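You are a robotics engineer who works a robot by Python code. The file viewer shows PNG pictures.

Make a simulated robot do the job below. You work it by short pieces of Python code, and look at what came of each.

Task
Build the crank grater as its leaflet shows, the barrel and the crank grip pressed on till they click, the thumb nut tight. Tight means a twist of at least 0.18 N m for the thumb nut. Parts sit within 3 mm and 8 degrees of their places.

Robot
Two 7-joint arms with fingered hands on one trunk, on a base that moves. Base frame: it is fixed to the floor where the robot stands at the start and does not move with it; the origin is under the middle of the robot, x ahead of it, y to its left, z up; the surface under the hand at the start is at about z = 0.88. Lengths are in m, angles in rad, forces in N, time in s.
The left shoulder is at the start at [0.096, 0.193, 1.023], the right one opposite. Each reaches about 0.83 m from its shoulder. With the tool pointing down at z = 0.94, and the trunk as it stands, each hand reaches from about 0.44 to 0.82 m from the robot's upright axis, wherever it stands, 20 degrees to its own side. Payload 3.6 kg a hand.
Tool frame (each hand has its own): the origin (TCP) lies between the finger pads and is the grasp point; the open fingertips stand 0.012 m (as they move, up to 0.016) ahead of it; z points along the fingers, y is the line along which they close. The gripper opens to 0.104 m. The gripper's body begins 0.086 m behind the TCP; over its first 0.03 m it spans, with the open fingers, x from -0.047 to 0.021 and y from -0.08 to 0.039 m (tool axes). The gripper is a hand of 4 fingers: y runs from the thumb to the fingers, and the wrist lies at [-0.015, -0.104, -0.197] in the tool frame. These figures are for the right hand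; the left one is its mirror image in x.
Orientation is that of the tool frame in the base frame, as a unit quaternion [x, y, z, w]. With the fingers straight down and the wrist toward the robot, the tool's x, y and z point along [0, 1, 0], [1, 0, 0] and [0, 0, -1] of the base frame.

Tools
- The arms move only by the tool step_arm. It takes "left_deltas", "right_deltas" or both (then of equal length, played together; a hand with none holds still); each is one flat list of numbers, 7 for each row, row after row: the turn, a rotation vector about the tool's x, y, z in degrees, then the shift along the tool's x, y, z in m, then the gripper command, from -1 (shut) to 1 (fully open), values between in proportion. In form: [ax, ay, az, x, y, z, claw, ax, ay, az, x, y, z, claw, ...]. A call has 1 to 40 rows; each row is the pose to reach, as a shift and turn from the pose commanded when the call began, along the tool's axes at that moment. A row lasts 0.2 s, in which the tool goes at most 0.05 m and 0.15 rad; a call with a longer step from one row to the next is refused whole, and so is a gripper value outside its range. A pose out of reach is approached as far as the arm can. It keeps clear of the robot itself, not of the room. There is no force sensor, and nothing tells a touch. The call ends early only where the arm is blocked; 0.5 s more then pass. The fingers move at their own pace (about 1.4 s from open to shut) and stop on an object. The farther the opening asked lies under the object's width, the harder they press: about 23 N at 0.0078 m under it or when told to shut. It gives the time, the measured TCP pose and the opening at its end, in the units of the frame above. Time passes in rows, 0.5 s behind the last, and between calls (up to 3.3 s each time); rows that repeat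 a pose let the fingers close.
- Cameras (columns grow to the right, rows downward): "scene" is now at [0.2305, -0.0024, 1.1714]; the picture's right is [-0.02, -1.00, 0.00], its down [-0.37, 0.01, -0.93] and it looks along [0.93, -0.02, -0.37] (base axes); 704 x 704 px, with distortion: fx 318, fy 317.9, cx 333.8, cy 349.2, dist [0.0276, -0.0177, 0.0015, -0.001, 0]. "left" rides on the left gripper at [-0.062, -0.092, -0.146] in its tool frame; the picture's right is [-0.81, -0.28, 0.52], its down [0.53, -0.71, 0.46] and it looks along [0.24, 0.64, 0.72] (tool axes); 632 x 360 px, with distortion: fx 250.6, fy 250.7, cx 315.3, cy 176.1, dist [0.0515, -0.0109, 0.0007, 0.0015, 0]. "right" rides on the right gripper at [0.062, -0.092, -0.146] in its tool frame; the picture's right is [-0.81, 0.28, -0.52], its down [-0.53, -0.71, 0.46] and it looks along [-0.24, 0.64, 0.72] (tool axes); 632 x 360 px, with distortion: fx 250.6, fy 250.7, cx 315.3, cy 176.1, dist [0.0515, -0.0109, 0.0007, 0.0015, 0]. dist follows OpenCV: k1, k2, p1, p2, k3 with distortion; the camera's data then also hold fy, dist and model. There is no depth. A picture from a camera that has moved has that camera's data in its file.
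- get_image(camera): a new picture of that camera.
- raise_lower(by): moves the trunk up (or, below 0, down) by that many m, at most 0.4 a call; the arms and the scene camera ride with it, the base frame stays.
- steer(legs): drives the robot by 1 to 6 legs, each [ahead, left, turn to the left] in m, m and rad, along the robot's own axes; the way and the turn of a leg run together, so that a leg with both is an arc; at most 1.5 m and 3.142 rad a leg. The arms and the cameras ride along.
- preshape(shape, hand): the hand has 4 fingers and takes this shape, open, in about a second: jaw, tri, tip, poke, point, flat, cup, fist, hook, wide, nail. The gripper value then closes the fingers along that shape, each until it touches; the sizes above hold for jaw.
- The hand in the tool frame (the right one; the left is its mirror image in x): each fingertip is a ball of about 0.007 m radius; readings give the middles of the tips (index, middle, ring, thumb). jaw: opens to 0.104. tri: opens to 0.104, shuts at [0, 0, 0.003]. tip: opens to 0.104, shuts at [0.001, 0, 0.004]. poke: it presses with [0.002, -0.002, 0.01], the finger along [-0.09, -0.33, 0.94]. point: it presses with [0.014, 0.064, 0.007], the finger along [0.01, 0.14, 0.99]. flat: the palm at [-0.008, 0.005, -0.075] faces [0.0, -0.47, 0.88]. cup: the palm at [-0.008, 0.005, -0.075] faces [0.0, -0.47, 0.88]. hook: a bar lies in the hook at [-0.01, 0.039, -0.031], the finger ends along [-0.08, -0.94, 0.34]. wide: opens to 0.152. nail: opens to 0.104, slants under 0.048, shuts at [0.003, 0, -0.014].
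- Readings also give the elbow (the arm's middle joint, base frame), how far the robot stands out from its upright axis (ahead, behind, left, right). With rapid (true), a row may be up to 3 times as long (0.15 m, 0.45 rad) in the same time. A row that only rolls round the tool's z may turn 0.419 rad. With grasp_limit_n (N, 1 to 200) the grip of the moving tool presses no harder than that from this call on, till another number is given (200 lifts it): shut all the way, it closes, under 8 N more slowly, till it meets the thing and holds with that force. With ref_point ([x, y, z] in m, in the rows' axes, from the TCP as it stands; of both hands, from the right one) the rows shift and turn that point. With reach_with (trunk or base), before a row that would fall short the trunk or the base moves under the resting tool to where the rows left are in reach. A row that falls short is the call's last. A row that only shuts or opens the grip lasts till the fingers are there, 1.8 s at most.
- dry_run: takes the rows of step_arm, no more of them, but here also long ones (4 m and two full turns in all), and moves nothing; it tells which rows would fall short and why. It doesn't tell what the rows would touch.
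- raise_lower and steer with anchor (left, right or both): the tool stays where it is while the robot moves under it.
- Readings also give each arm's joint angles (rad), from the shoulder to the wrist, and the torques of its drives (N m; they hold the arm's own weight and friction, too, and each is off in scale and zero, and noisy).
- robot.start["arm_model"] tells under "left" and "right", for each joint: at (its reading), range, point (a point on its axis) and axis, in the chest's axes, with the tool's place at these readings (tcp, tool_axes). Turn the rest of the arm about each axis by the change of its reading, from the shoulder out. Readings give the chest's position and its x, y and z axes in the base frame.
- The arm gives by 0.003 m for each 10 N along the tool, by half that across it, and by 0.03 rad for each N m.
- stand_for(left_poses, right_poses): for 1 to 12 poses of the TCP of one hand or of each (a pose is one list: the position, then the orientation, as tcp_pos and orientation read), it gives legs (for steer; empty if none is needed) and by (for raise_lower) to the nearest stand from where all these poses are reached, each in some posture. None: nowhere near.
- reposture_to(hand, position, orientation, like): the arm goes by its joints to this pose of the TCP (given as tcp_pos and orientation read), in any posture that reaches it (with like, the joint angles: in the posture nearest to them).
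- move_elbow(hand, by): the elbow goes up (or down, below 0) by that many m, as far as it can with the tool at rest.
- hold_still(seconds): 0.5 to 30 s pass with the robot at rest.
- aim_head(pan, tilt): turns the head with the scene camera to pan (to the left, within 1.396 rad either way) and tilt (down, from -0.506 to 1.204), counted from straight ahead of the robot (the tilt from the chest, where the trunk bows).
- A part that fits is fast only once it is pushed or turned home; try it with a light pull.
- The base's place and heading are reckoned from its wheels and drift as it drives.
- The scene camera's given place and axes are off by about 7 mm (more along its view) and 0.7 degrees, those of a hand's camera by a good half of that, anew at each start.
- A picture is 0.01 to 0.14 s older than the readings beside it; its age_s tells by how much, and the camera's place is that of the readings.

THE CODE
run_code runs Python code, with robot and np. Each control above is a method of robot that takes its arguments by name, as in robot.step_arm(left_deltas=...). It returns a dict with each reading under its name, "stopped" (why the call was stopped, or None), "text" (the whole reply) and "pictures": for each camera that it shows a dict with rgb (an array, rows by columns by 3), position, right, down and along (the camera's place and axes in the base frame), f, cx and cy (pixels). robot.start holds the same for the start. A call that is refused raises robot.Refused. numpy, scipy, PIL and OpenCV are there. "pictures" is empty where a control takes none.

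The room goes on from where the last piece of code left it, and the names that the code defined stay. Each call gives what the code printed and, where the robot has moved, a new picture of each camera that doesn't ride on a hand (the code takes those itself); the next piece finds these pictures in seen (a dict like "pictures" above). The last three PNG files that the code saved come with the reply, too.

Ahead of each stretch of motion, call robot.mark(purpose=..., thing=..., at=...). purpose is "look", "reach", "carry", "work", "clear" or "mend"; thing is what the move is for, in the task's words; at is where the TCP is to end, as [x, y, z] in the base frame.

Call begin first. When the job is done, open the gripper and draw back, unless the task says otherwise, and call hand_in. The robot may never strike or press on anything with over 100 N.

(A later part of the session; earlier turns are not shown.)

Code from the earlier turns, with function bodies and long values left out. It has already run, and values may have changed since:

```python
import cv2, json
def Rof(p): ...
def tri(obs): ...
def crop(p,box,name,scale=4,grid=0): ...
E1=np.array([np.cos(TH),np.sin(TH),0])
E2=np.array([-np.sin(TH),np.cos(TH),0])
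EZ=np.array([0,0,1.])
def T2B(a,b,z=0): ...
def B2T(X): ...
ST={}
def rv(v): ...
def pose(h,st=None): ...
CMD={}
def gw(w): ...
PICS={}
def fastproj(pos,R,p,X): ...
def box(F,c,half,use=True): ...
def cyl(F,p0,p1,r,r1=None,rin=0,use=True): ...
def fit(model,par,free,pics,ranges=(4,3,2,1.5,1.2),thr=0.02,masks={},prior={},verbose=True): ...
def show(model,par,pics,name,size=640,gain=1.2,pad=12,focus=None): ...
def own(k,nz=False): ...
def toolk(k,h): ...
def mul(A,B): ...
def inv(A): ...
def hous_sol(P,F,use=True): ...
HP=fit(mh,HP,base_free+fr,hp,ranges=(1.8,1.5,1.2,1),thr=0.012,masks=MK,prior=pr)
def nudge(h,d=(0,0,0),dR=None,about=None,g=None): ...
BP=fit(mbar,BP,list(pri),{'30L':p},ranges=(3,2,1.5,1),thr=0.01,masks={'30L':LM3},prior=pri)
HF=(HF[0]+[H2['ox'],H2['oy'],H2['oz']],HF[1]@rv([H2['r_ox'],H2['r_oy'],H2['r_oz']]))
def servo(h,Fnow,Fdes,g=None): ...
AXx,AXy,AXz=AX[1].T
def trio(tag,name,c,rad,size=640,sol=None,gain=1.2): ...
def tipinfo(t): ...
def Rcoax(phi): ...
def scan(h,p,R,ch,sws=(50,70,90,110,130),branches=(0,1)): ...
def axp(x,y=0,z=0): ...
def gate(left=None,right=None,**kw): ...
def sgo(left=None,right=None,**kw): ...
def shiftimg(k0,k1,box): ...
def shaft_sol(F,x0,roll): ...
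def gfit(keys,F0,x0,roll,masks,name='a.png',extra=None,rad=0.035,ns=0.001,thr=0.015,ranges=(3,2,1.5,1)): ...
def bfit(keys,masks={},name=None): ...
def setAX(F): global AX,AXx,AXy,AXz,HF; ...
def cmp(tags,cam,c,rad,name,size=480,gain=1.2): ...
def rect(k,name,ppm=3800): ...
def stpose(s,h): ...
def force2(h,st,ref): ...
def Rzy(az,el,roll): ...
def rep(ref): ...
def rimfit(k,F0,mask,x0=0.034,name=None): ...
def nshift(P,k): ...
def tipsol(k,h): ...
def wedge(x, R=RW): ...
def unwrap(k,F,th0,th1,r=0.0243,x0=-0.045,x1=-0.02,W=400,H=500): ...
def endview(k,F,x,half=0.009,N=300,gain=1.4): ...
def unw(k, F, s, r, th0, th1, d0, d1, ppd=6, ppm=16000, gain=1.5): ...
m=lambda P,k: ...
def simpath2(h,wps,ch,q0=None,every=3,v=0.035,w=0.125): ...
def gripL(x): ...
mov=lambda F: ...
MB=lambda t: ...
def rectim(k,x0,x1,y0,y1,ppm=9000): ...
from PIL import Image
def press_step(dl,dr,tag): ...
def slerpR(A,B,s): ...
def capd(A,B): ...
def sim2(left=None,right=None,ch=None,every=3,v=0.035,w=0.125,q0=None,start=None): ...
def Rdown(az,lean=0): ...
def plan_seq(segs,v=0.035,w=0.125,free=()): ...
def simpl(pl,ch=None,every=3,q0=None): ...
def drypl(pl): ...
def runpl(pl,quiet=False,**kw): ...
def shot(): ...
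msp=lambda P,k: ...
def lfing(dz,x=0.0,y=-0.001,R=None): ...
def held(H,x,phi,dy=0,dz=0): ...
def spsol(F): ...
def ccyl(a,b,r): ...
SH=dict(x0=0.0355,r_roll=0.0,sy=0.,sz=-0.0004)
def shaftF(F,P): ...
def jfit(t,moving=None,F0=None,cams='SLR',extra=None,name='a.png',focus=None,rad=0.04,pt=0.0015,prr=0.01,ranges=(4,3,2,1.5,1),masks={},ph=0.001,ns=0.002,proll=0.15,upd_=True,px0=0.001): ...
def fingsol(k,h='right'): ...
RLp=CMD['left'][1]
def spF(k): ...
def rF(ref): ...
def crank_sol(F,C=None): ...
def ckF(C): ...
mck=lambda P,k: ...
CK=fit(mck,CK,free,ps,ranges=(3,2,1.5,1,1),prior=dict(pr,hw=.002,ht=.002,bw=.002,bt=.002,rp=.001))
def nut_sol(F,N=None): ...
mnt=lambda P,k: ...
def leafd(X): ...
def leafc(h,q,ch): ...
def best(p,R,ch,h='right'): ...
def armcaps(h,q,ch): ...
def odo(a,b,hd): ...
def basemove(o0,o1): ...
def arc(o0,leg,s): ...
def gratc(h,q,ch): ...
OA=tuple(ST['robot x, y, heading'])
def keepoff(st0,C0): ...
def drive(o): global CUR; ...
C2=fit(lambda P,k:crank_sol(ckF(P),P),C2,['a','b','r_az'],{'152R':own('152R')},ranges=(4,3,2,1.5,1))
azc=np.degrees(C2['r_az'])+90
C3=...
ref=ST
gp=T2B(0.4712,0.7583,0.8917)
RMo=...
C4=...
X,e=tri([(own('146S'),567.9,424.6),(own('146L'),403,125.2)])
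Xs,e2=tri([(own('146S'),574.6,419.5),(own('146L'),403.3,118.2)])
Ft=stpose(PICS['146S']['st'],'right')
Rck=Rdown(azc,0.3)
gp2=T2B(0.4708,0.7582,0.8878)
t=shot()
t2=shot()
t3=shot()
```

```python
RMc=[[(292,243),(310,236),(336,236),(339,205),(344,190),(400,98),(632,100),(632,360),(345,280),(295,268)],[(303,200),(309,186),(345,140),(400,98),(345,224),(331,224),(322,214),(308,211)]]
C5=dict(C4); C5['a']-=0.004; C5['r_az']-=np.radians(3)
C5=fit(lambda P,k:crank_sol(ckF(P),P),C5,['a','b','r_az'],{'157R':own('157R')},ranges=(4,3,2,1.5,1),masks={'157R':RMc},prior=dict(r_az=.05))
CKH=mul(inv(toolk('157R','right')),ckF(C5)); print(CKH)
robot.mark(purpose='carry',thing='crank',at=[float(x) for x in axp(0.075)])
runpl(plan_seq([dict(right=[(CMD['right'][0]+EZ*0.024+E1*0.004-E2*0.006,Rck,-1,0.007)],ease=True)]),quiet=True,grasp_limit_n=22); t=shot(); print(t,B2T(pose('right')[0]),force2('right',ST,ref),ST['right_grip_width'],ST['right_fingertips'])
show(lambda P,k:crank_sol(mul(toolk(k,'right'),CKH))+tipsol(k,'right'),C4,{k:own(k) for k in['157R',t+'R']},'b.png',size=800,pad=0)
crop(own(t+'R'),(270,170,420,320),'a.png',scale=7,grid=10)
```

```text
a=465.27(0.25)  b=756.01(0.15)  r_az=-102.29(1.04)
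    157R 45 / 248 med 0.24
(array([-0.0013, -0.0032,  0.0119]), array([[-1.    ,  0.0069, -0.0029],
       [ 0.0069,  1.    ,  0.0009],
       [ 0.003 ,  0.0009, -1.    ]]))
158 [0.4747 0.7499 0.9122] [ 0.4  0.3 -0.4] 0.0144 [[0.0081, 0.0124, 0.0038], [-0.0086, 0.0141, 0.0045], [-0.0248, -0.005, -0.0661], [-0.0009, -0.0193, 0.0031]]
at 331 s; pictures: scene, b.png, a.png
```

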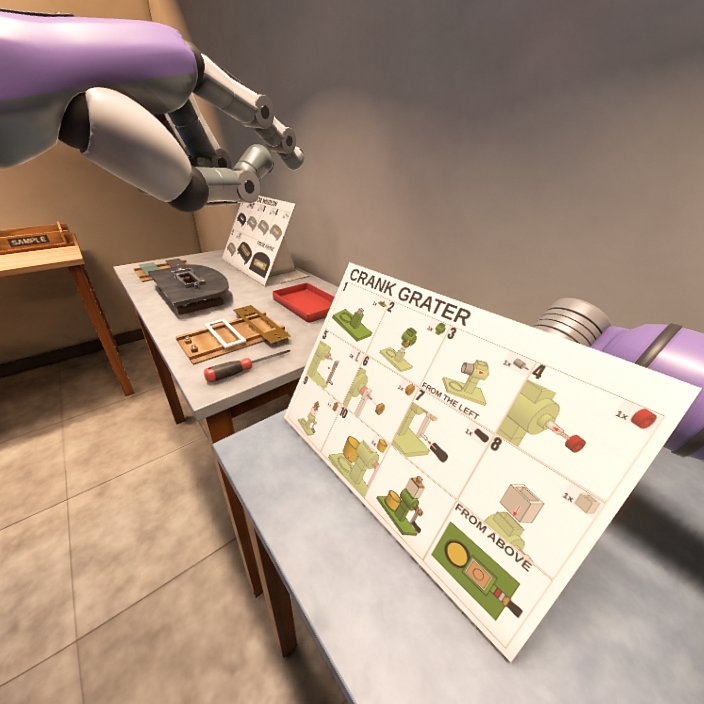

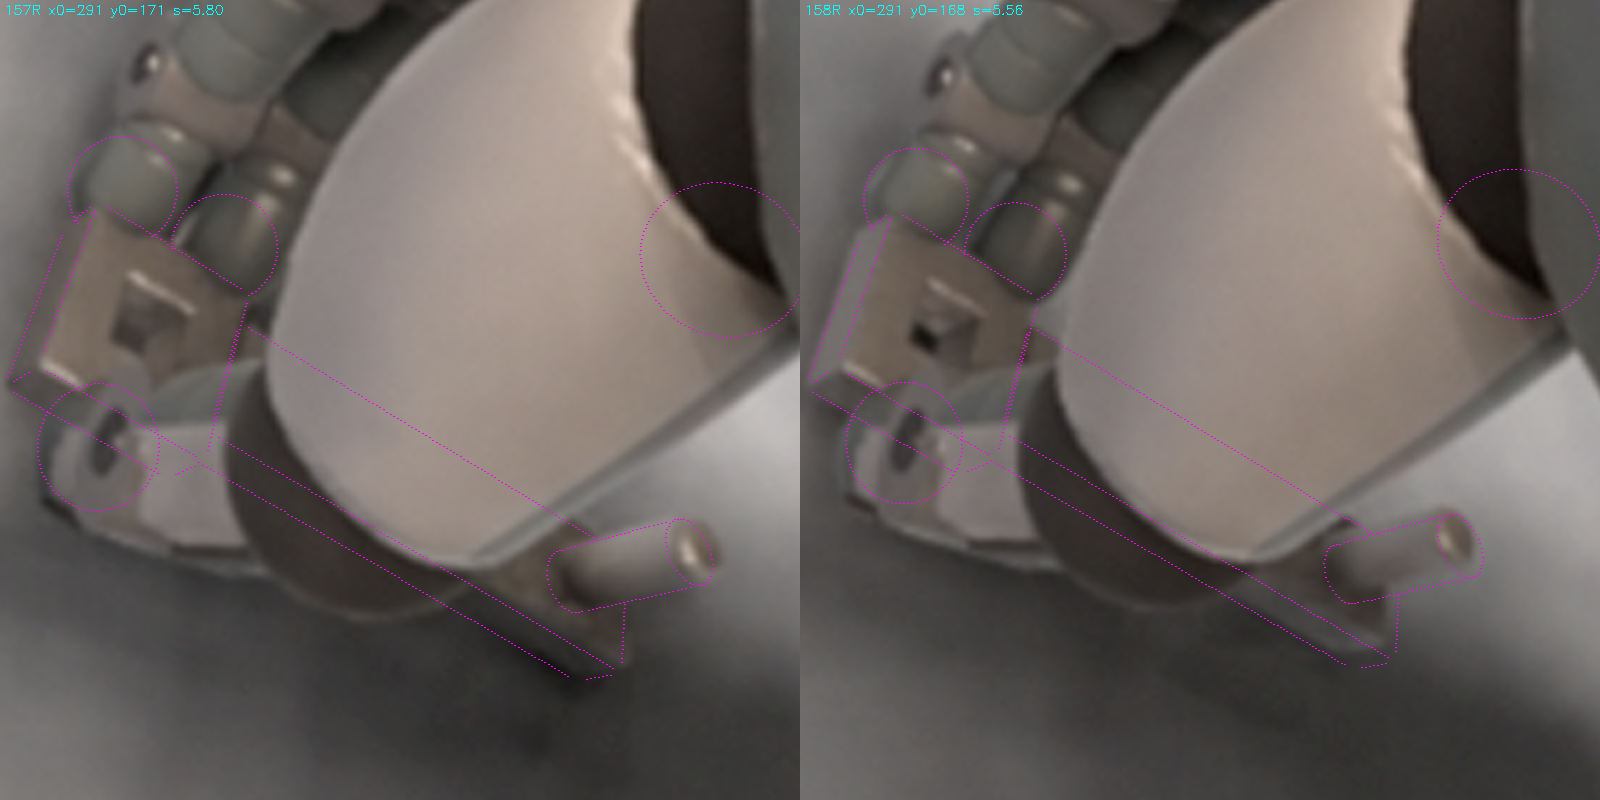

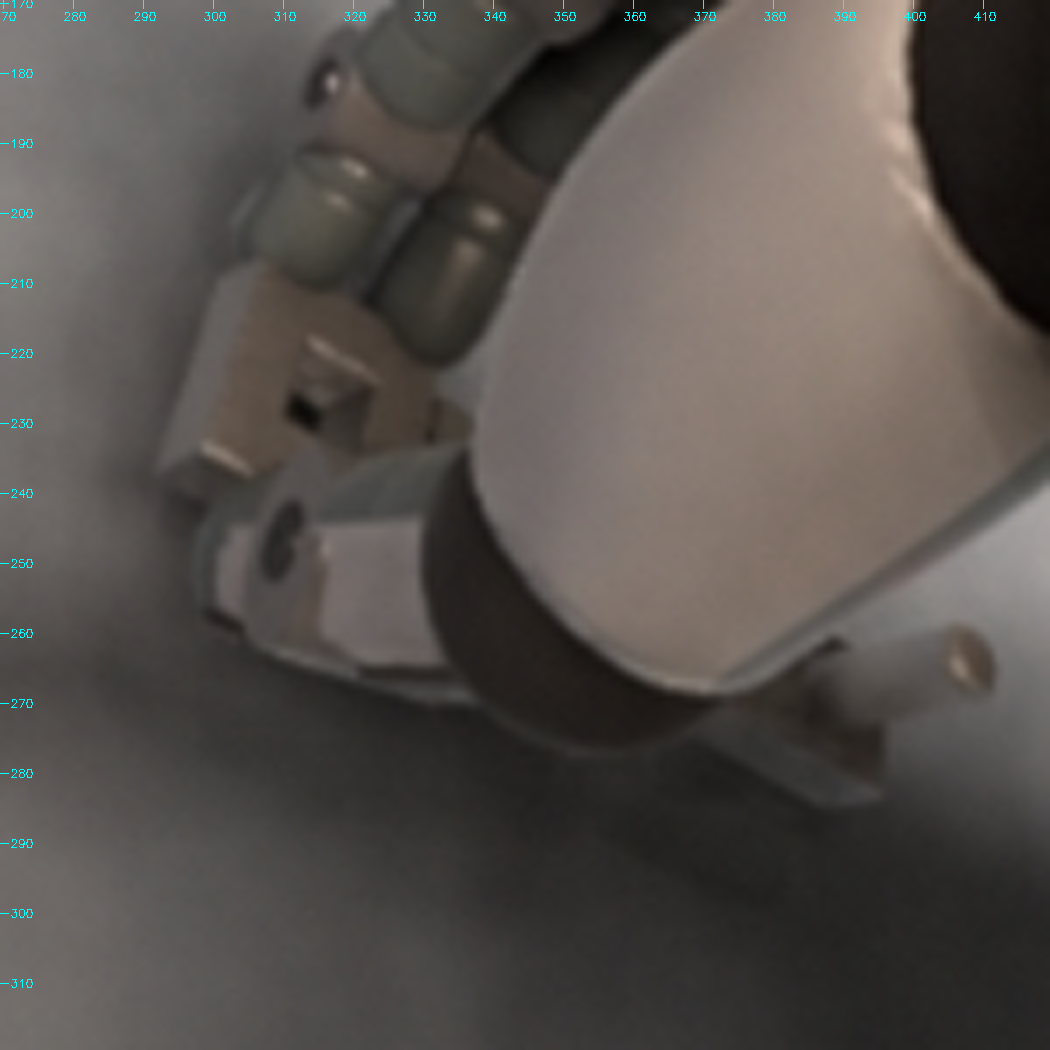

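```python
carB=(T2B(0.40,0.515,1.12),Rdown(15)); p0=CMD['right'][0]
wps=[(p0+EZ*0.04+E1*0.012-E2*0.025,Rdown(-6),-1),(T2B(0.455,0.615,1.02),Rdown(6),-1),(*carB,-1)]
pl=plan_seq([dict(right=wps,ease=True)],v=0.03); q2=simpl(pl,every=3)
runpl(pl,grasp_limit_n=22); t=shot(); print(t,ST['right_grip_width'],ST['right_fingertips'])
RMc=[[(296,244),(303,238),(312,233),(336,232),(339,205),(344,190),(400,98),(632,100),(632,200),(420,236),(392,258),(374,272),(355,280),(320,271),(296,262)],[(302,200),(309,186),(345,140),(400,98),(345,224),(329,224),(321,214),(308,211)]]
def inhand(k,H,sol,masks,pt=0.001,prr=0.03,ranges=(3,2,1.5,1),name=None):
    T_=toolk(k,'right'); P={'m'+a:0. for a in 'xyz'}; P.update({'r_m'+a:0. for a in 'xyz'})
    FF=lambda P:(H[0]+np.array([P['mx'],P['my'],P['mz']]),rv([P['r_mx'],P['r_my'],P['r_mz']])@H[1])
    m=lambda P,k_:sol(mul(T_,FF(P))); pr={n:(prr if n.startswith('r_') else pt) for n in P}
    P=fit(m,P,list(P),{k:own(k)},ranges=ranges,masks={k:masks},prior=pr,thr=0.012)
    if name: show(m,P,{k:own(k)},name,size=800)
    return FF(P)
for k in ['157R','158R',t+'R']: H=inhand(k,CKH,crank_sol,RMc,name='a.png')
```

```text
0  | r [0.48 0.74 0.93] [ 1.6  1.  -1.   1.6 -2.5  1.8 -1.5] e0.000 elb[0.33 0.46 1.09] leaf 0.026 | arms 0.275
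3  | r [0.47 0.68 0.98] [ 1.6  1.3 -1.   1.9 -2.3  1.7 -1.7] e0.000 elb[0.33 0.39 1.13] leaf 0.042 | arms 0.275
6  | r [0.45 0.61 1.02] [ 1.6  1.6 -0.9  2.1 -2.1  1.6 -1.8] e0.000 elb[0.3  0.3  1.18] leaf 0.052 | arms 0.275
9  | r [0.42 0.55 1.08] [ 1.7  1.9 -0.9  2.2 -1.9  1.5 -2. ] e0.000 elb[0.25 0.25 1.2 ] leaf 0.077 | arms 0.275
12  | r [0.4  0.51 1.12] [ 1.8  2.  -0.8  2.2 -1.7  1.6 -2.2] e0.000 elb[0.22 0.22 1.21] leaf 0.129 | arms 0.275
left T [0.0245 0.8824 1.2558] cmd-meas mm [-0.8 -0.  -3.4] 0.29deg w 0.0 q [2.594, 1.012, -1.339, 2.438, 1.122, -1.014, 1.182] elb [-0.423  0.937  1.268] leaf 0.495
right T [0.3998 0.5124 1.1205] cmd-meas mm [ 0.2  2.6 -0.5] 0.26deg w 0.0144 q [1.777, 2.025, -0.799, 2.238, -1.696, 1.541, -2.152] elb [0.213 0.216 1.22 ] leaf 0.243
159 0.0144 [[0.0079, 0.0116, 0.0042], [-0.0086, 0.0141, 0.0045], [-0.0248, -0.005, -0.0661], [-0.0009, -0.0193, 0.0031]]
mx=0.04(0.34)  my=-0.19(0.41)  mz=-0.53(0.68)  r_mx=-0.03(0.63)  r_my=-0.80(0.45)  r_mz=-0.40(0.26)
    157R 113 / 249 med 0.28
mx=0.35(0.29)  my=0.10(0.40)  mz=-0.19(0.64)  r_mx=0.18(0.63)  r_my=1.68(0.39)  r_mz=-1.40(0.25)
    158R 107 / 241 med 0.18
mx=-0.59(0.36)  my=0.23(0.42)  mz=-0.42(0.70)  r_mx=0.71(0.63)  r_my=2.96(0.37)  r_mz=-1.94(0.24)
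    159R 98 / 240 med 0.20
at 334 s; pictures: scene, a.png
```

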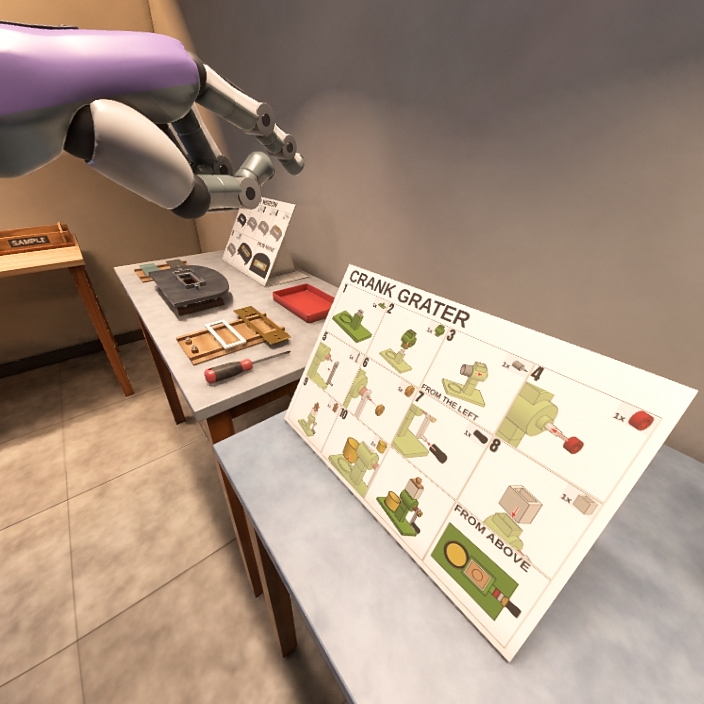

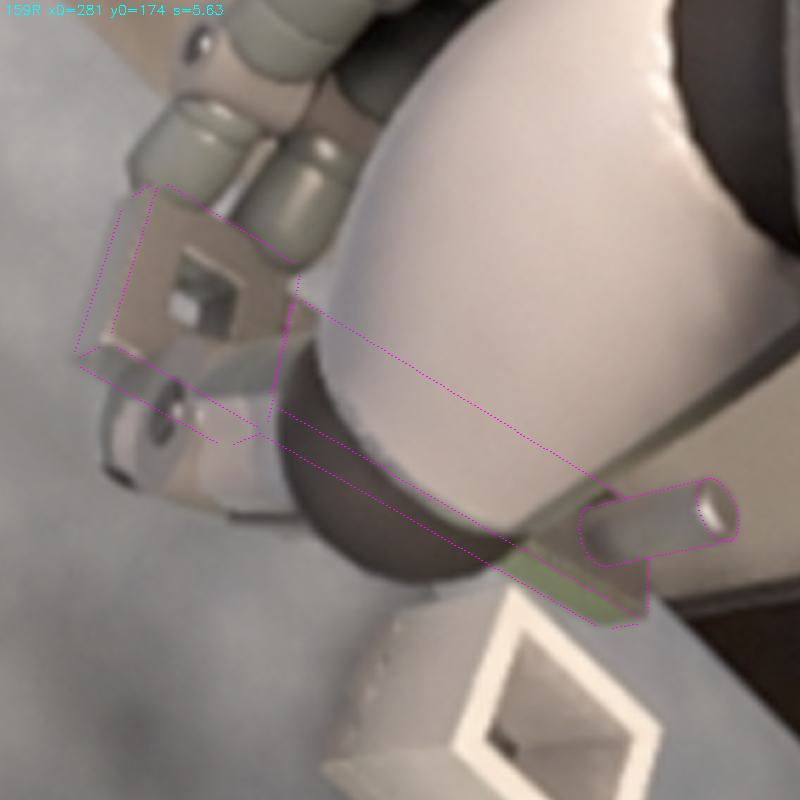

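```python
CKH=(H[0],rv([0,np.radians(2),0])@H[1])
def crF(x,psi,dy=0,dz=0):
    f=np.radians(psi); ex=AXy*np.cos(f)+AXz*np.sin(f); return (axp(x,dy,dz),np.array([ex,np.cross(AXx,ex),AXx]).T)
def hold(F,H): p,R=mul(F,inv(H)); return (p,R,-1)
fin=hold(crF(0.098,189),CKH)
drive(OA)
pr0,Rr0=CMD['right']; pl0,Rl0=CMD['left']
segs=[dict(right=[(axp(0.17,-0.02,0.035),slerpR(Rr0,fin[1],0.65),-1),(fin[0]+AXx*0.015,fin[1],-1),(*fin,0.012)],left=[(T2B(0.27,0.33,1.17),slerpR(Rl0,RLp,0.65),-1),lfing(0.06),lfing(0.04)],ease=True)]
pl=plan_seq(segs); runpl(pl,grasp_limit_n=22)
t=shot(); refA=ST; print(t,ST['right_grip_width'])
H=inhand(t+'R',CKH,crank_sol,RMc)
def spc(F,P): return [cyl(F,[0.0508,0,HP['ah']-0.0005],[0.0617,0,HP['ah']-0.0005],0.0119,use=[1,4,5])]
trio(t,'a.png',axp(0.06,-0.02),0.085,sol=hous_sol(HP,HF)+shaft_sol(HF,0.035,0.15)+spc(HF,0)+crank_sol(mul(pose('right'),H)))
```

```text
odo [-0.1941  0.2971] 19.323262238287523 chest z 1.174
left T [0.1966 0.4734 1.2569] cmd-meas mm [-0.7  0.5 -3.4] 0.29deg w 0.0 q [2.594, 1.012, -1.339, 2.438, 1.122, -1.014, 1.182] elb [-0.121  0.793  1.266] leaf 0.359
right T [ 0.2619 -0.0474  1.1205] cmd-meas mm [ 1.8  1.9 -0.5] 0.26deg w 0.0143 q [1.775, 2.023, -0.799, 2.236, -1.696, 1.543, -2.152] elb [-0.068 -0.168  1.218] leaf 0.694
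left T [0.3007 0.2652 1.0885] cmd-meas mm [ 1.5  1.3 -1.9] 0.37deg w 0.0 q [2.435, 0.045, -1.58, 1.67, 1.344, -1.15, 1.066] elb [0.091 0.587 1.277] leaf 0.241
right T [0.3563 0.1197 1.0142] cmd-meas mm [2.  3.3 1.2] 0.33deg w 0.0143 q [1.417, 1.574, -1.061, 1.576, -0.663, 1.215, -1.611] elb [ 0.067 -0.145  1.16 ] leaf 0.720
160 0.0143
mx=0.86(0.35)  my=-0.06(0.46)  mz=-0.15(0.73)  r_mx=-2.54(0.70)  r_my=-1.67(0.47)  r_mz=-1.09(0.28)
    160R 98 / 236 med 0.27
at 341 s; pictures: scene, a.png
```

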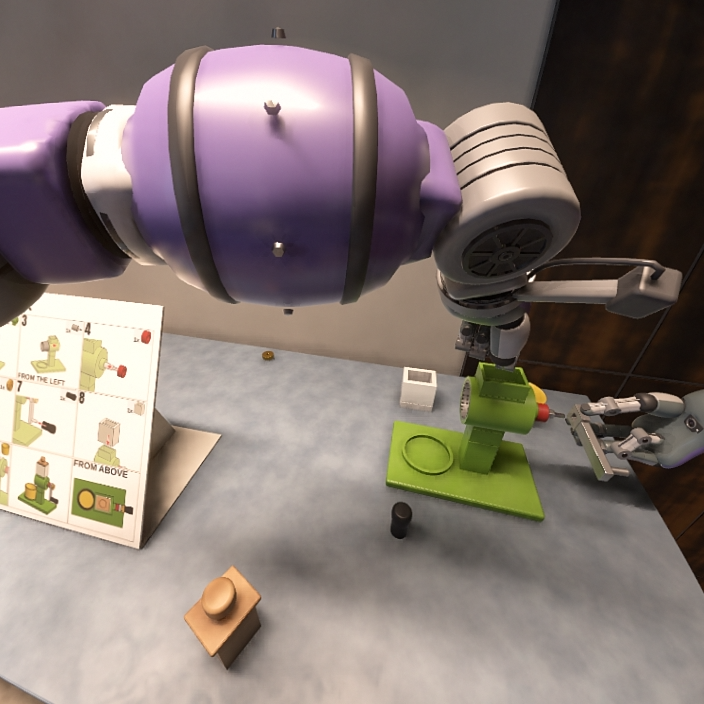

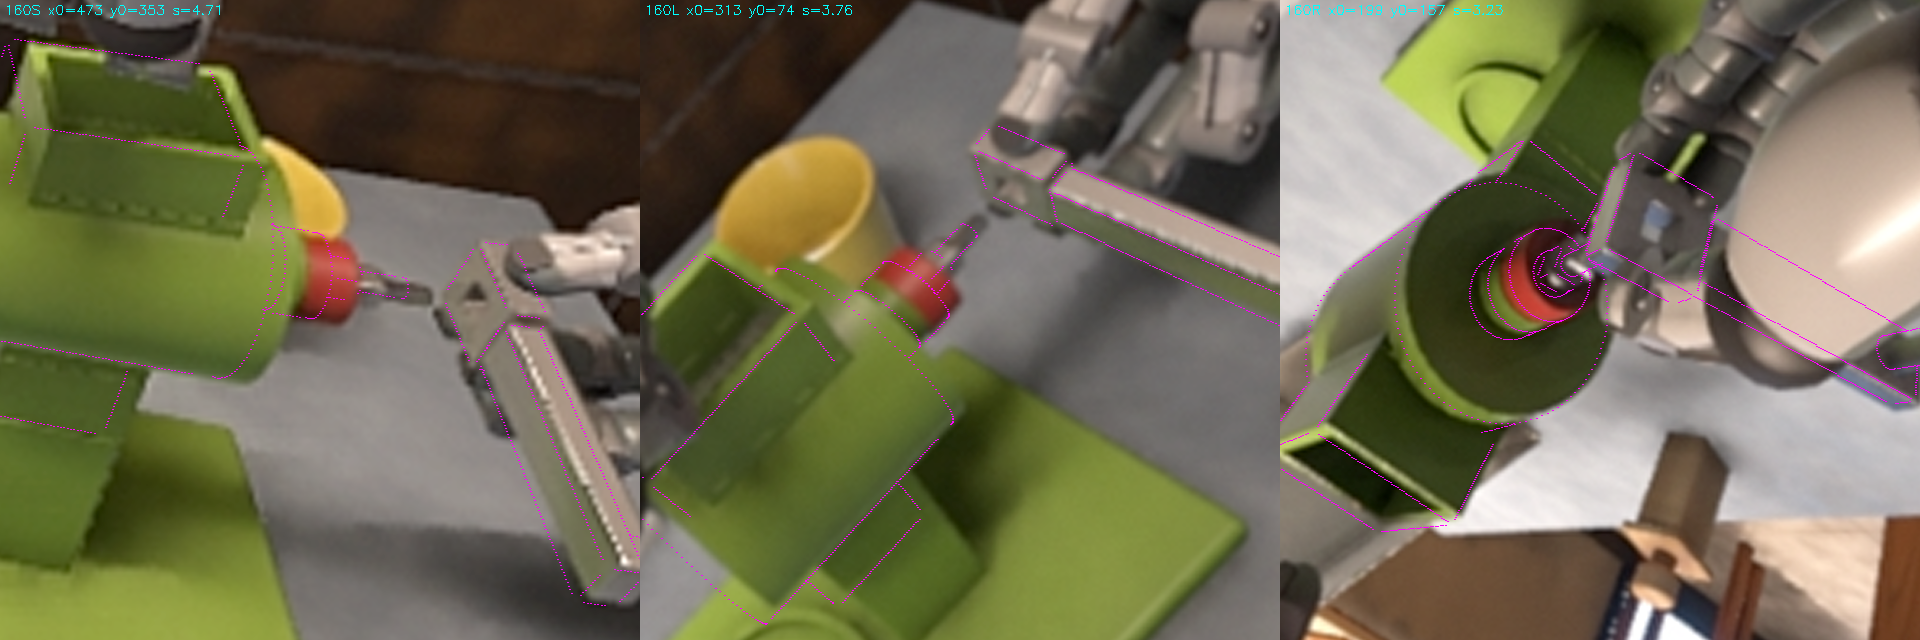

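```python
def crank_sol2(F):
    s=CK['sq']+0.0003
    return crank_sol(F)+[box(F,[0,0,-0.0001],[s,s,0.0001]),box(F,[0,0,CK['ht']+0.0001],[s,s,0.0001])]
HF0=HF; setAX((HF[0]-E2*0.005,HF[1]))
Mc=mul(pose('right'),H)
F,FS,M,P=jfit(t,crank_sol2,Mc,extra=spc,masks={t+'R':RMc},ranges=(5,4,3,2,1.5,1),ph=0.004,prr=0.02,name=None)
setAX(F); SH.update(x0=P['x0'])
F,FS,M,P=jfit(t,crank_sol2,M,extra=spc,masks={t+'R':RMc},ranges=(2,1.5,1,1),prr=0.02,focus=axp(0.08),rad=0.035)
def crrep(FS,M):
    L=FS[1].T@M[1]; print('crank: pos',np.round(FS[1].T@(M[0]-FS[0])*1000,2),'psi %.1f'%(np.degrees(np.arctan2(L[2,0],L[1,0]))%360),'normal y,z deg',np.round(np.degrees(L[1:,2]),2))
crrep(FS,M)
```

```text
AX [0.3557 0.2272 1.0179] dir [-0.29 -0.02]
ox=0.86(0.91)  oy=-0.40(0.90)  oz=-1.28(0.84)  r_ox=0.05(0.12)  r_oy=0.03(0.09)  r_oz=-0.36(0.10)  x0=34.50(0.33)  r_roll=10.56(3.59)  sy=-0.16(0.17)  sz=-0.24(0.18)  mx=-0.53(0.90)  my=0.45(0.90)  mz=0.50(0.85)  r_mx=-1.51(0.34)  r_my=-1.68(0.13)  r_mz=-0.88(0.17)  n_160Sx=-0.72(0.97)  n_160Sy=-0.50(0.90)  n_160Sz=0.73(0.88)  n_160Lx=0.88(0.91)  n_160Ly=0.38(0.90)  n_160Lz=-0.71(0.87)  n_160Rx=-0.90(0.91)  n_160Ry=0.82(0.91)  n_160Rz=-0.41(0.85)
    160S 402 / 406 med 0.24    160L 347 / 363 med 0.29    160R 492 / 650 med 0.32
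part in shaft frame mm [95.19 -1.55  0.99] axis tilt y,z deg [3.63 1.78] phi -80.6
AX [0.3564 0.2266 1.0166] dir [-0.65 -0.06]
ox=-0.04(0.68)  oy=0.09(0.68)  oz=-0.02(0.44)  r_ox=0.04(0.12)  r_oy=0.04(0.09)  r_oz=-0.01(0.10)  x0=34.36(0.34)  r_roll=10.56(3.56)  sy=-0.16(0.17)  sz=-0.23(0.17)  mx=-0.14(0.69)  my=0.09(0.69)  mz=0.01(0.47)  r_mx=-0.25(0.34)  r_my=-0.04(0.12)  r_mz=0.00(0.16)  n_160Sx=-0.60(0.80)  n_160Sy=-0.55(0.69)  n_160Sz=0.74(0.57)  n_160Lx=0.98(0.71)  n_160Ly=0.34(0.68)  n_160Lz=-0.69(0.53)  n_160Rx=-0.79(0.70)  n_160Ry=0.74(0.71)  n_160Rz=-0.33(0.45)
    160S 402 / 406 med 0.25    160L 346 / 362 med 0.28    160R 488 / 653 med 0.32
part in shaft frame mm [95.13 -1.57  1.07] axis tilt y,z deg [3.72 1.58] phi -80.7
crank: pos [95.13 -1.57  1.07] psi 189.3 normal y,z deg [3.72 1.58]
at 341 s; pictures: a.png
```

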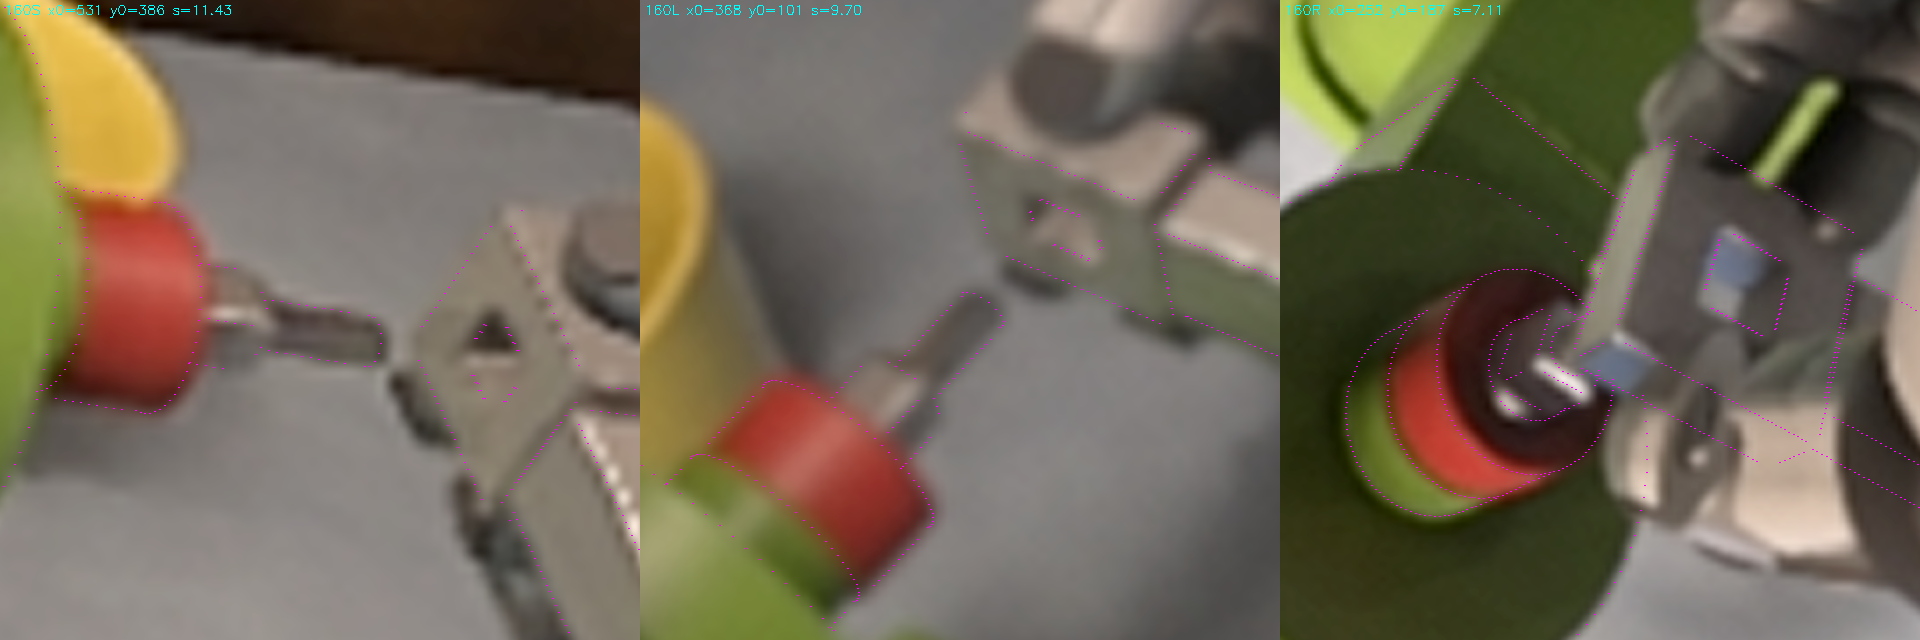

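```python
def planeview(k,P,FS,x,half=0.009,ppm=40000,gain=1.5):
    p=own(k); n=int(2*half*ppm); g=np.linspace(-half,half,n); X=FS[0]+nshift(P,k)+FS[1][:,0]*x+g[None,:,None]*FS[1][:,1]-g[:,None,None]*FS[1][:,2]
    uv=fastproj(p['position'],Rof(p),p,X.reshape(-1,3))[0].reshape(n,n,2).astype(np.float32); im=cv2.remap(p['rgb'],uv[...,0],uv[...,1],cv2.INTER_CUBIC); return (255*(im/255.)**(1/gain)).astype(np.uint8)
im=planeview(t+'R',P,FS,P['x0']+BP['s2']); g=im.astype(float).mean(2); n=g.shape[0]
cols=np.arange(n//2-110,n//2+111,10); ys=[]
for c in cols:
    pr=g[n//2-260:n//2-60,c]; w=np.clip(pr-0.5*(pr.max()+pr.min()),0,None); ys.append((w*np.arange(len(pr))).sum()/w.sum())
print(np.round(ys), -np.degrees(np.arctan(np.polyfit(cols,ys,1)[0])))
im2=planeview(t+'R',P,FS,0.0951+CK['ht'],half=0.009)
Image.fromarray(np.hstack([im,im2])).save('a.png')
show(lambda P_,k:[cyl((axp(0.07),np.eye(3)),[0,0,0],[0,0,.0005],0.0005)],{}, {k:own(k) for k in [t+'L',t+'S']},'b.png',focus=(axp(0.068),0.016),size=700,gain=1.5)
```

```text
[132. 132. 132. 132. 132. 132. 129. 126. 125. 124. 123. 122. 122. 121. 120. 118. 117. 116. 113. 110. 107. 105. 103.] 7.414972364069566
at 341 s; pictures: a.png, b.png
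```

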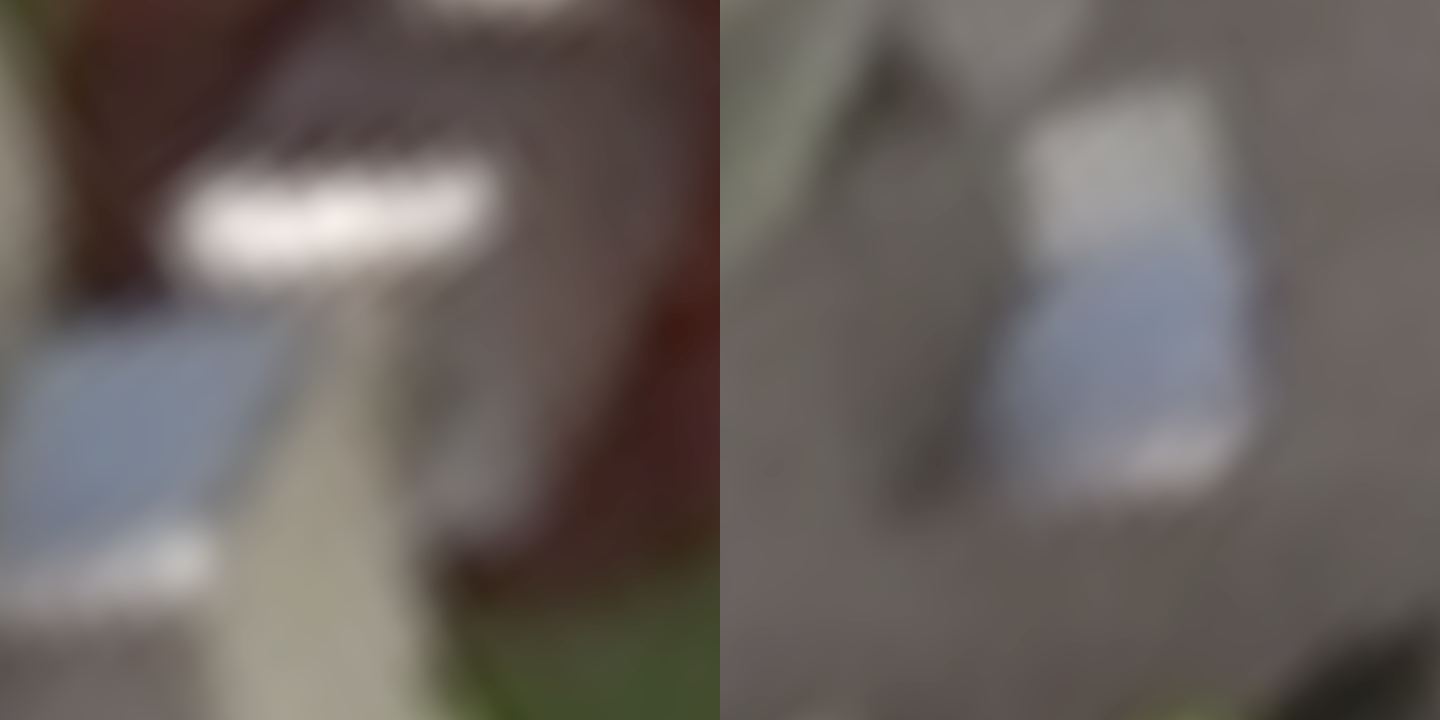

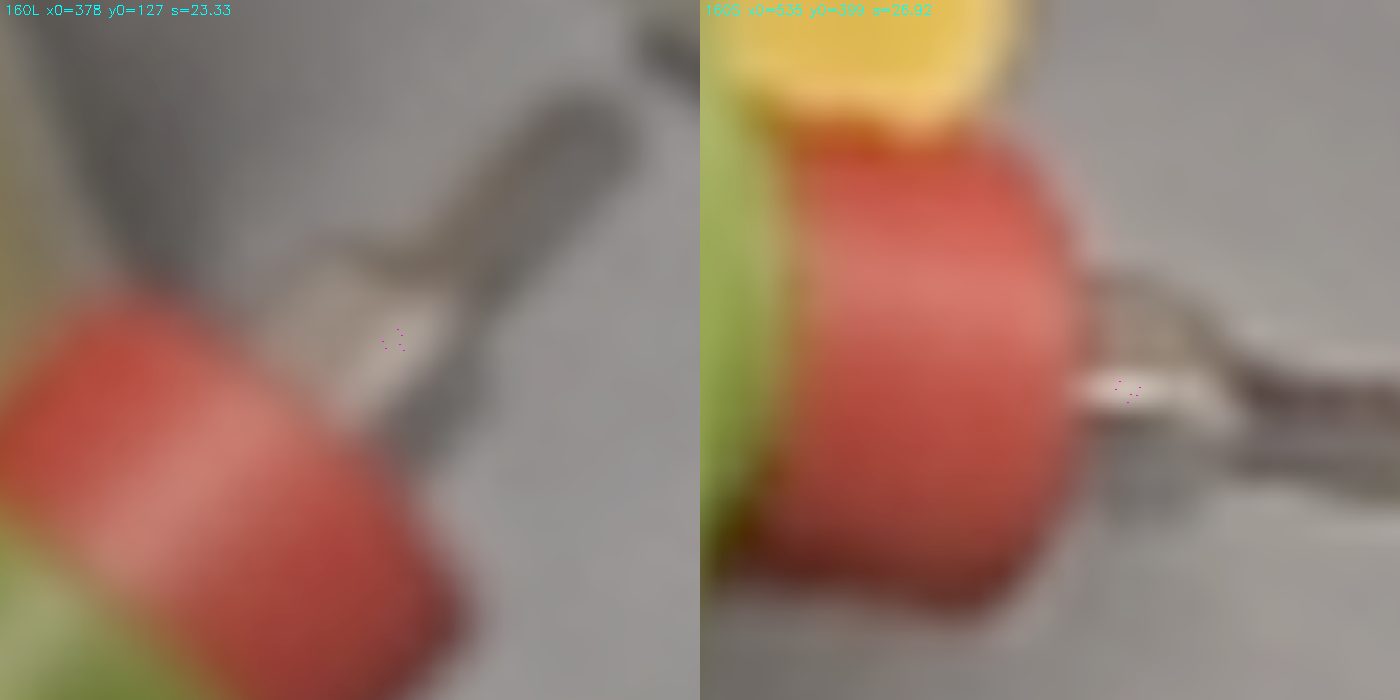

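```python
def crS(FS,x,psi,dy=0,dz=0):
    f=np.radians(psi); X,Y,Z=FS[1].T; ex=Y*np.cos(f)+Z*np.sin(f); return (FS[0]+X*x+Y*dy+Z*dz,np.array([ex,np.cross(X,ex),X]).T)
CKH=mul(inv(pose('right')),M)
tg=servo('right',M,crS(FS,0.0865,187,dy=-0.0004))
lf=lambda dz:lfing(dz,x=-0.001,y=0.0)
runpl(plan_seq([dict(left=[(*lf(0.008),0.014),(*lf(-0.008),0.006)],right=[tg],ease=True)]),grasp_limit_n=22)
t=shot(); print(t,force2('left',ST,refA),ST['left_fingertips'][0])
F,FS,M,P=jfit(t,crank_sol2,mul(pose('right'),CKH),extra=spc,masks={t+'R':RMc},ranges=(3,2,1.5,1,1),prr=0.02,focus=axp(0.078),rad=0.03); crrep(FS,M)
```

```text
left T [0.3038 0.2608 1.0433] cmd-meas mm [-0.1  1.  -5.9] 0.70deg w 0.0 q [2.36, 0.03, -1.658, 1.703, 1.22, -1.091, 1.15] elb [0.098 0.586 1.258] leaf 0.224
right T [0.3561 0.1286 1.013 ] cmd-meas mm [2.9 2.7 0.9] 0.38deg w 0.0143 q [1.393, 1.59, -1.077, 1.621, -0.628, 1.138, -1.557] elb [ 0.063 -0.145  1.167] leaf 0.712
161 [-1.   0.4 -3.7] [-0.0143, 0.0636, -0.0005]
ox=-0.03(0.68)  oy=-0.09(0.68)  oz=0.00(0.44)  r_ox=0.11(0.11)  r_oy=-0.05(0.10)  r_oz=-0.11(0.10)  x0=34.66(0.32)  r_roll=9.59(3.37)  sy=-0.19(0.19)  sz=-0.18(0.18)  mx=0.38(0.69)  my=-0.12(0.68)  mz=0.17(0.46)  r_mx=0.14(0.31)  r_my=-0.08(0.11)  r_mz=-0.03(0.12)  n_161Sx=0.34(0.82)  n_161Sy=-0.73(0.69)  n_161Sz=-0.03(0.59)  n_161Lx=0.46(0.70)  n_161Ly=-0.60(0.68)  n_161Lz=0.33(0.50)  n_161Rx=-0.26(0.70)  n_161Ry=0.73(0.71)  n_161Rz=0.05(0.45)
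    161S 359 / 373 med 0.28    161L 387 / 401 med 0.27    161R 434 / 607 med 0.26
part in shaft frame mm [86.2  -0.41  0.24] axis tilt y,z deg [0.11 0.1 ] phi -83.0
crank: pos [86.2  -0.41  0.24] psi 187.0 normal y,z deg [0.11 0.1 ]
at 343 s; pictures: scene, a.png
```

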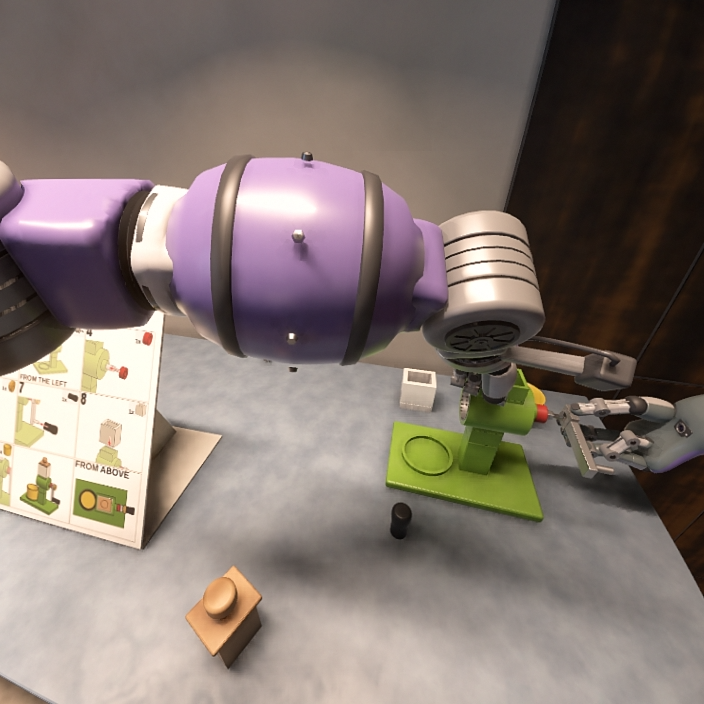

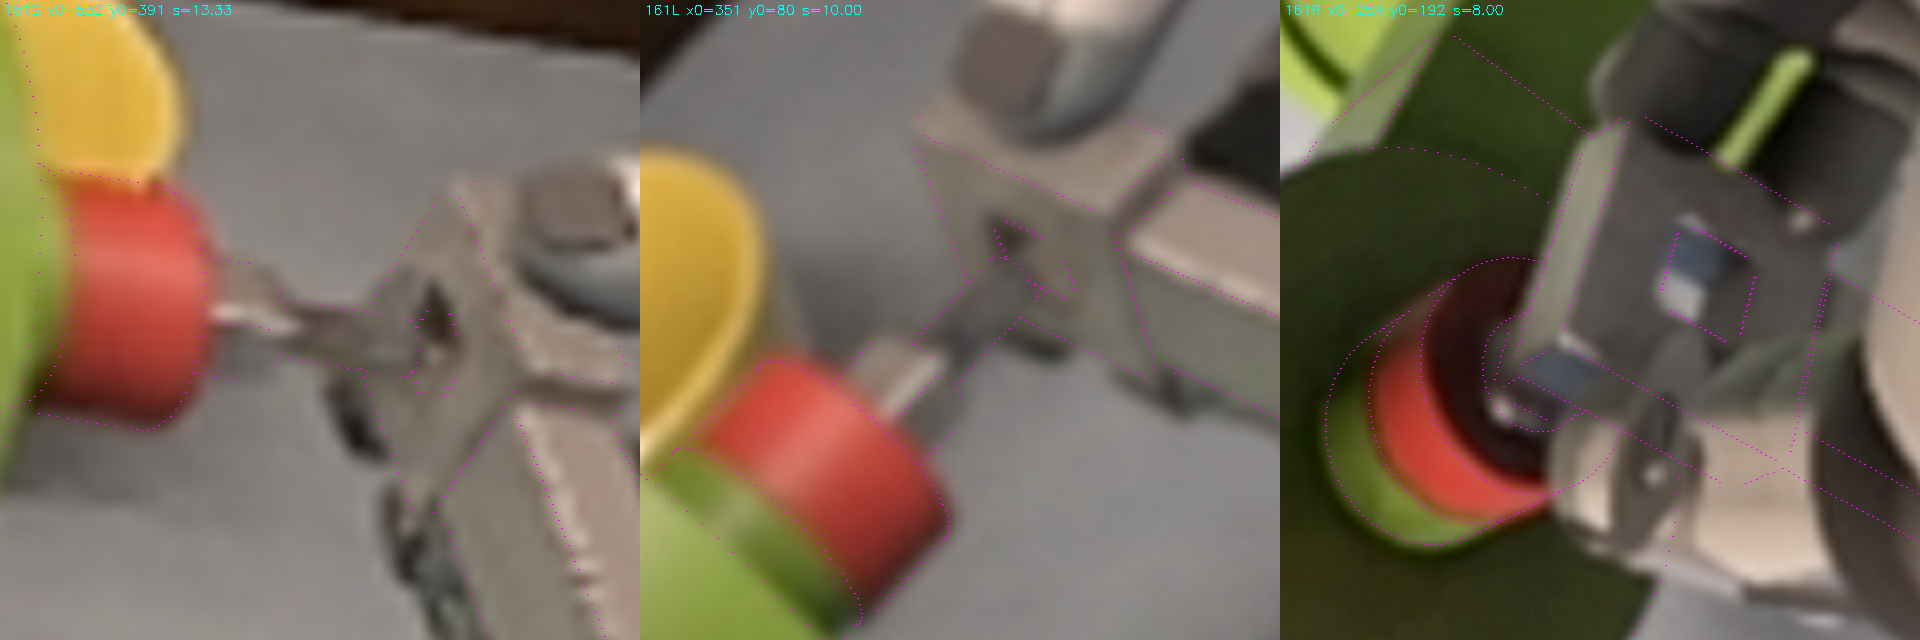

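```python
CKH=mul(inv(pose('right')),M); refB=ST
runpl(plan_seq([dict(left=[nudge('left',-EZ*0.005)],right=[nudge('right',-AXx*0.0122+AXy*0.0003-AXz*0.0002)],n=4)]),quiet=True,grasp_limit_n=22)
t=shot(); print(t,force2('left',ST,refA),rF(refB),B2T(pose('right')[0]))
F,FS,M,P=jfit(t,crank_sol2,mul(pose('right'),CKH),extra=spc,masks={t+'R':RMc},ranges=(2,1.5,1,1),prr=0.02,focus=axp(0.072),rad=0.03); crrep(FS,M)
```

```text
162 [-2.4  1.6 -9.6] [0.2 0.3 0.1] [0.3568 0.1402 1.0124]
ox=0.20(0.68)  oy=-0.31(0.68)  oz=-0.01(0.44)  r_ox=0.13(0.11)  r_oy=-0.01(0.10)  r_oz=-0.08(0.10)  x0=34.55(0.33)  r_roll=9.85(3.68)  sy=-0.04(0.21)  sz=-0.29(0.21)  mx=0.42(0.69)  my=0.83(0.68)  mz=-0.26(0.46)  r_mx=-0.39(0.34)  r_my=-0.14(0.11)  r_mz=-0.13(0.14)  n_162Sx=-0.08(0.84)  n_162Sy=-0.51(0.69)  n_162Sz=0.00(0.62)  n_162Lx=1.71(0.70)  n_162Ly=0.42(0.68)  n_162Lz=0.55(0.50)  n_162Rx=-0.07(0.70)  n_162Ry=0.32(0.71)  n_162Rz=-1.11(0.45)
    162S 351 / 362 med 0.26    162L 377 / 390 med 0.31    162R 418 / 606 med 0.26
part in shaft frame mm [73.57  0.39 -0.46] axis tilt y,z deg [ 0.19 -0.24] phi -83.3
crank: pos [73.57  0.39 -0.46] psi 186.7 normal y,z deg [ 0.19 -0.24]
at 344 s; pictures: scene, a.png
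```

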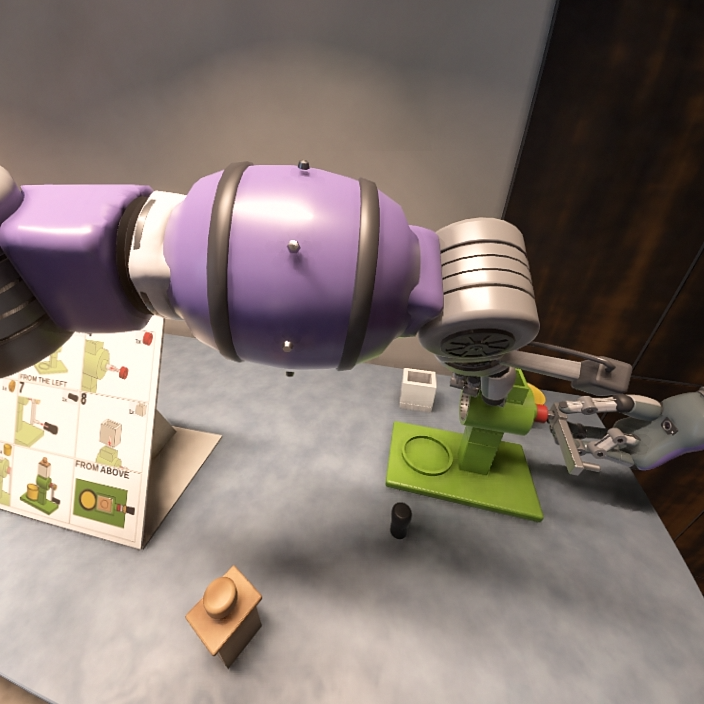

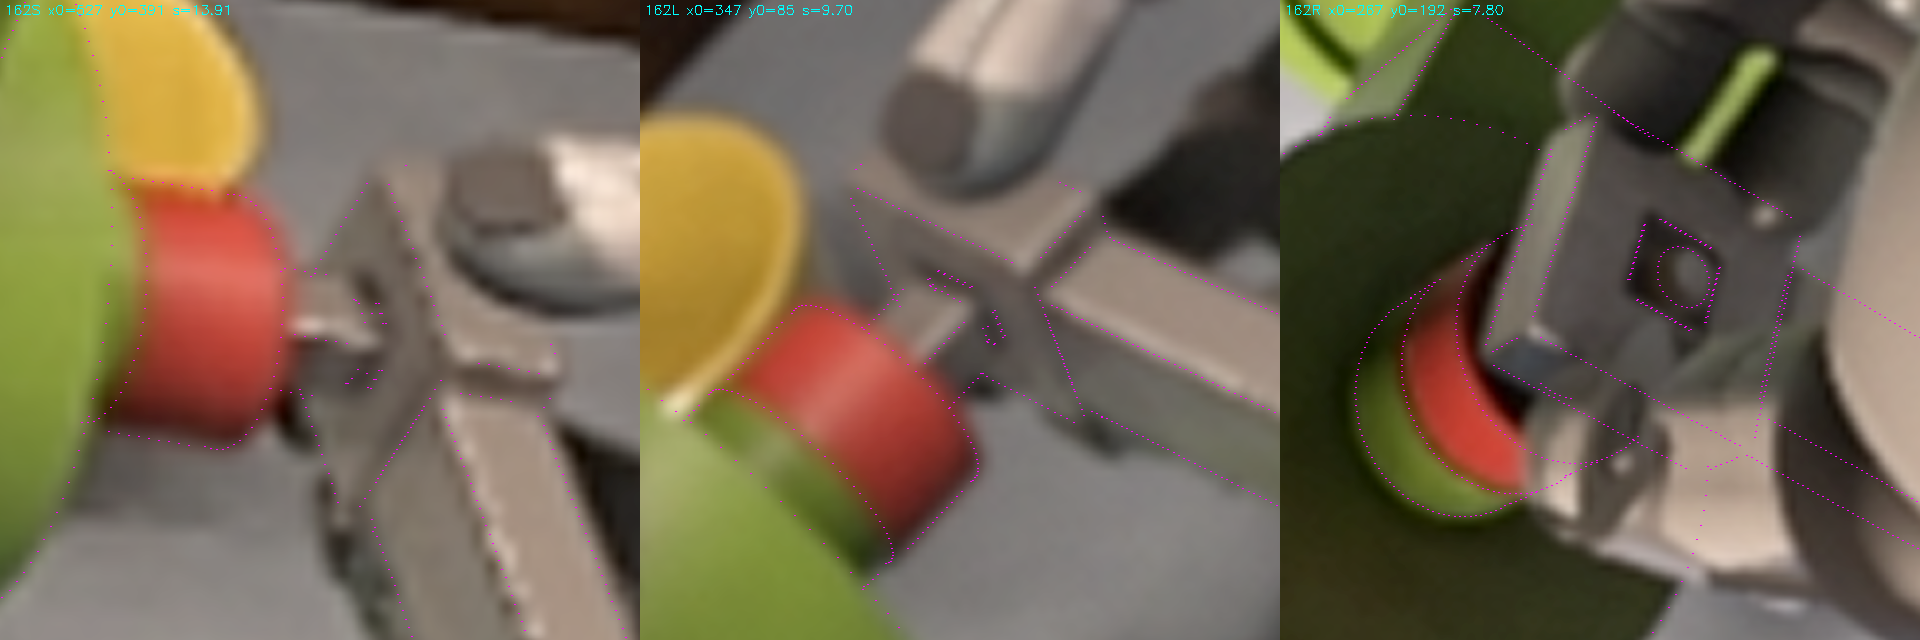

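```python
CKH=mul(inv(pose('right')),M)
runpl(plan_seq([dict(right=[nudge('right',-AXx*0.0045-AXy*0.0003+AXz*0.0004)],n=3)]),quiet=True,grasp_limit_n=22)
f=rF(refB); print(f,B2T(pose('right')[0]))
if f[0]>-1.8:
    runpl(plan_seq([dict(right=[nudge('right',-AXx*0.0065)],n=3)]),quiet=True,grasp_limit_n=22)
t=shot(); print(t,force2('left',ST,refA),rF(refB),B2T(pose('right')[0]))
F,FS,M,P=jfit(t,crank_sol2,mul(pose('right'),CKH),extra=spc,masks={t+'R':RMc},ranges=(2,1.5,1,1),prr=0.02,focus=axp(0.068),rad=0.03,px0=0.002); crrep(FS,M)
```

```text
[-0.3  0.9  0.6] [0.3581 0.1458 1.0131]
163 [-3.4  1.8 -9.8] [-1.7  0.7  0.9] [0.3573 0.151  1.0128]
ox=0.13(0.68)  oy=0.31(0.68)  oz=-0.03(0.44)  r_ox=0.02(0.11)  r_oy=-0.06(0.10)  r_oz=-0.03(0.10)  x0=34.53(0.36)  r_roll=10.41(8.59)  sy=0.04(0.21)  sz=-0.47(0.23)  mx=-0.39(0.69)  my=-0.80(0.69)  mz=0.29(0.47)  r_mx=-0.23(0.40)  r_my=-0.91(0.15)  r_mz=-1.00(0.17)  n_163Sx=-0.46(0.84)  n_163Sy=-1.09(0.69)  n_163Sz=0.71(0.62)  n_163Lx=0.99(0.73)  n_163Ly=-0.32(0.68)  n_163Lz=0.89(0.53)  n_163Rx=-0.70(0.70)  n_163Ry=1.23(0.72)  n_163Rz=-1.51(0.46)
    163S 332 / 340 med 0.24    163L 353 / 376 med 0.38    163R 391 / 602 med 0.25
part in shaft frame mm [64.12 -0.05  0.39] axis tilt y,z deg [ 1.14 -0.41] phi -84.2
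crank: pos [64.12 -0.05  0.39] psi 185.8 normal y,z deg [ 1.14 -0.41]
at 346 s; pictures: scene, a.png
```

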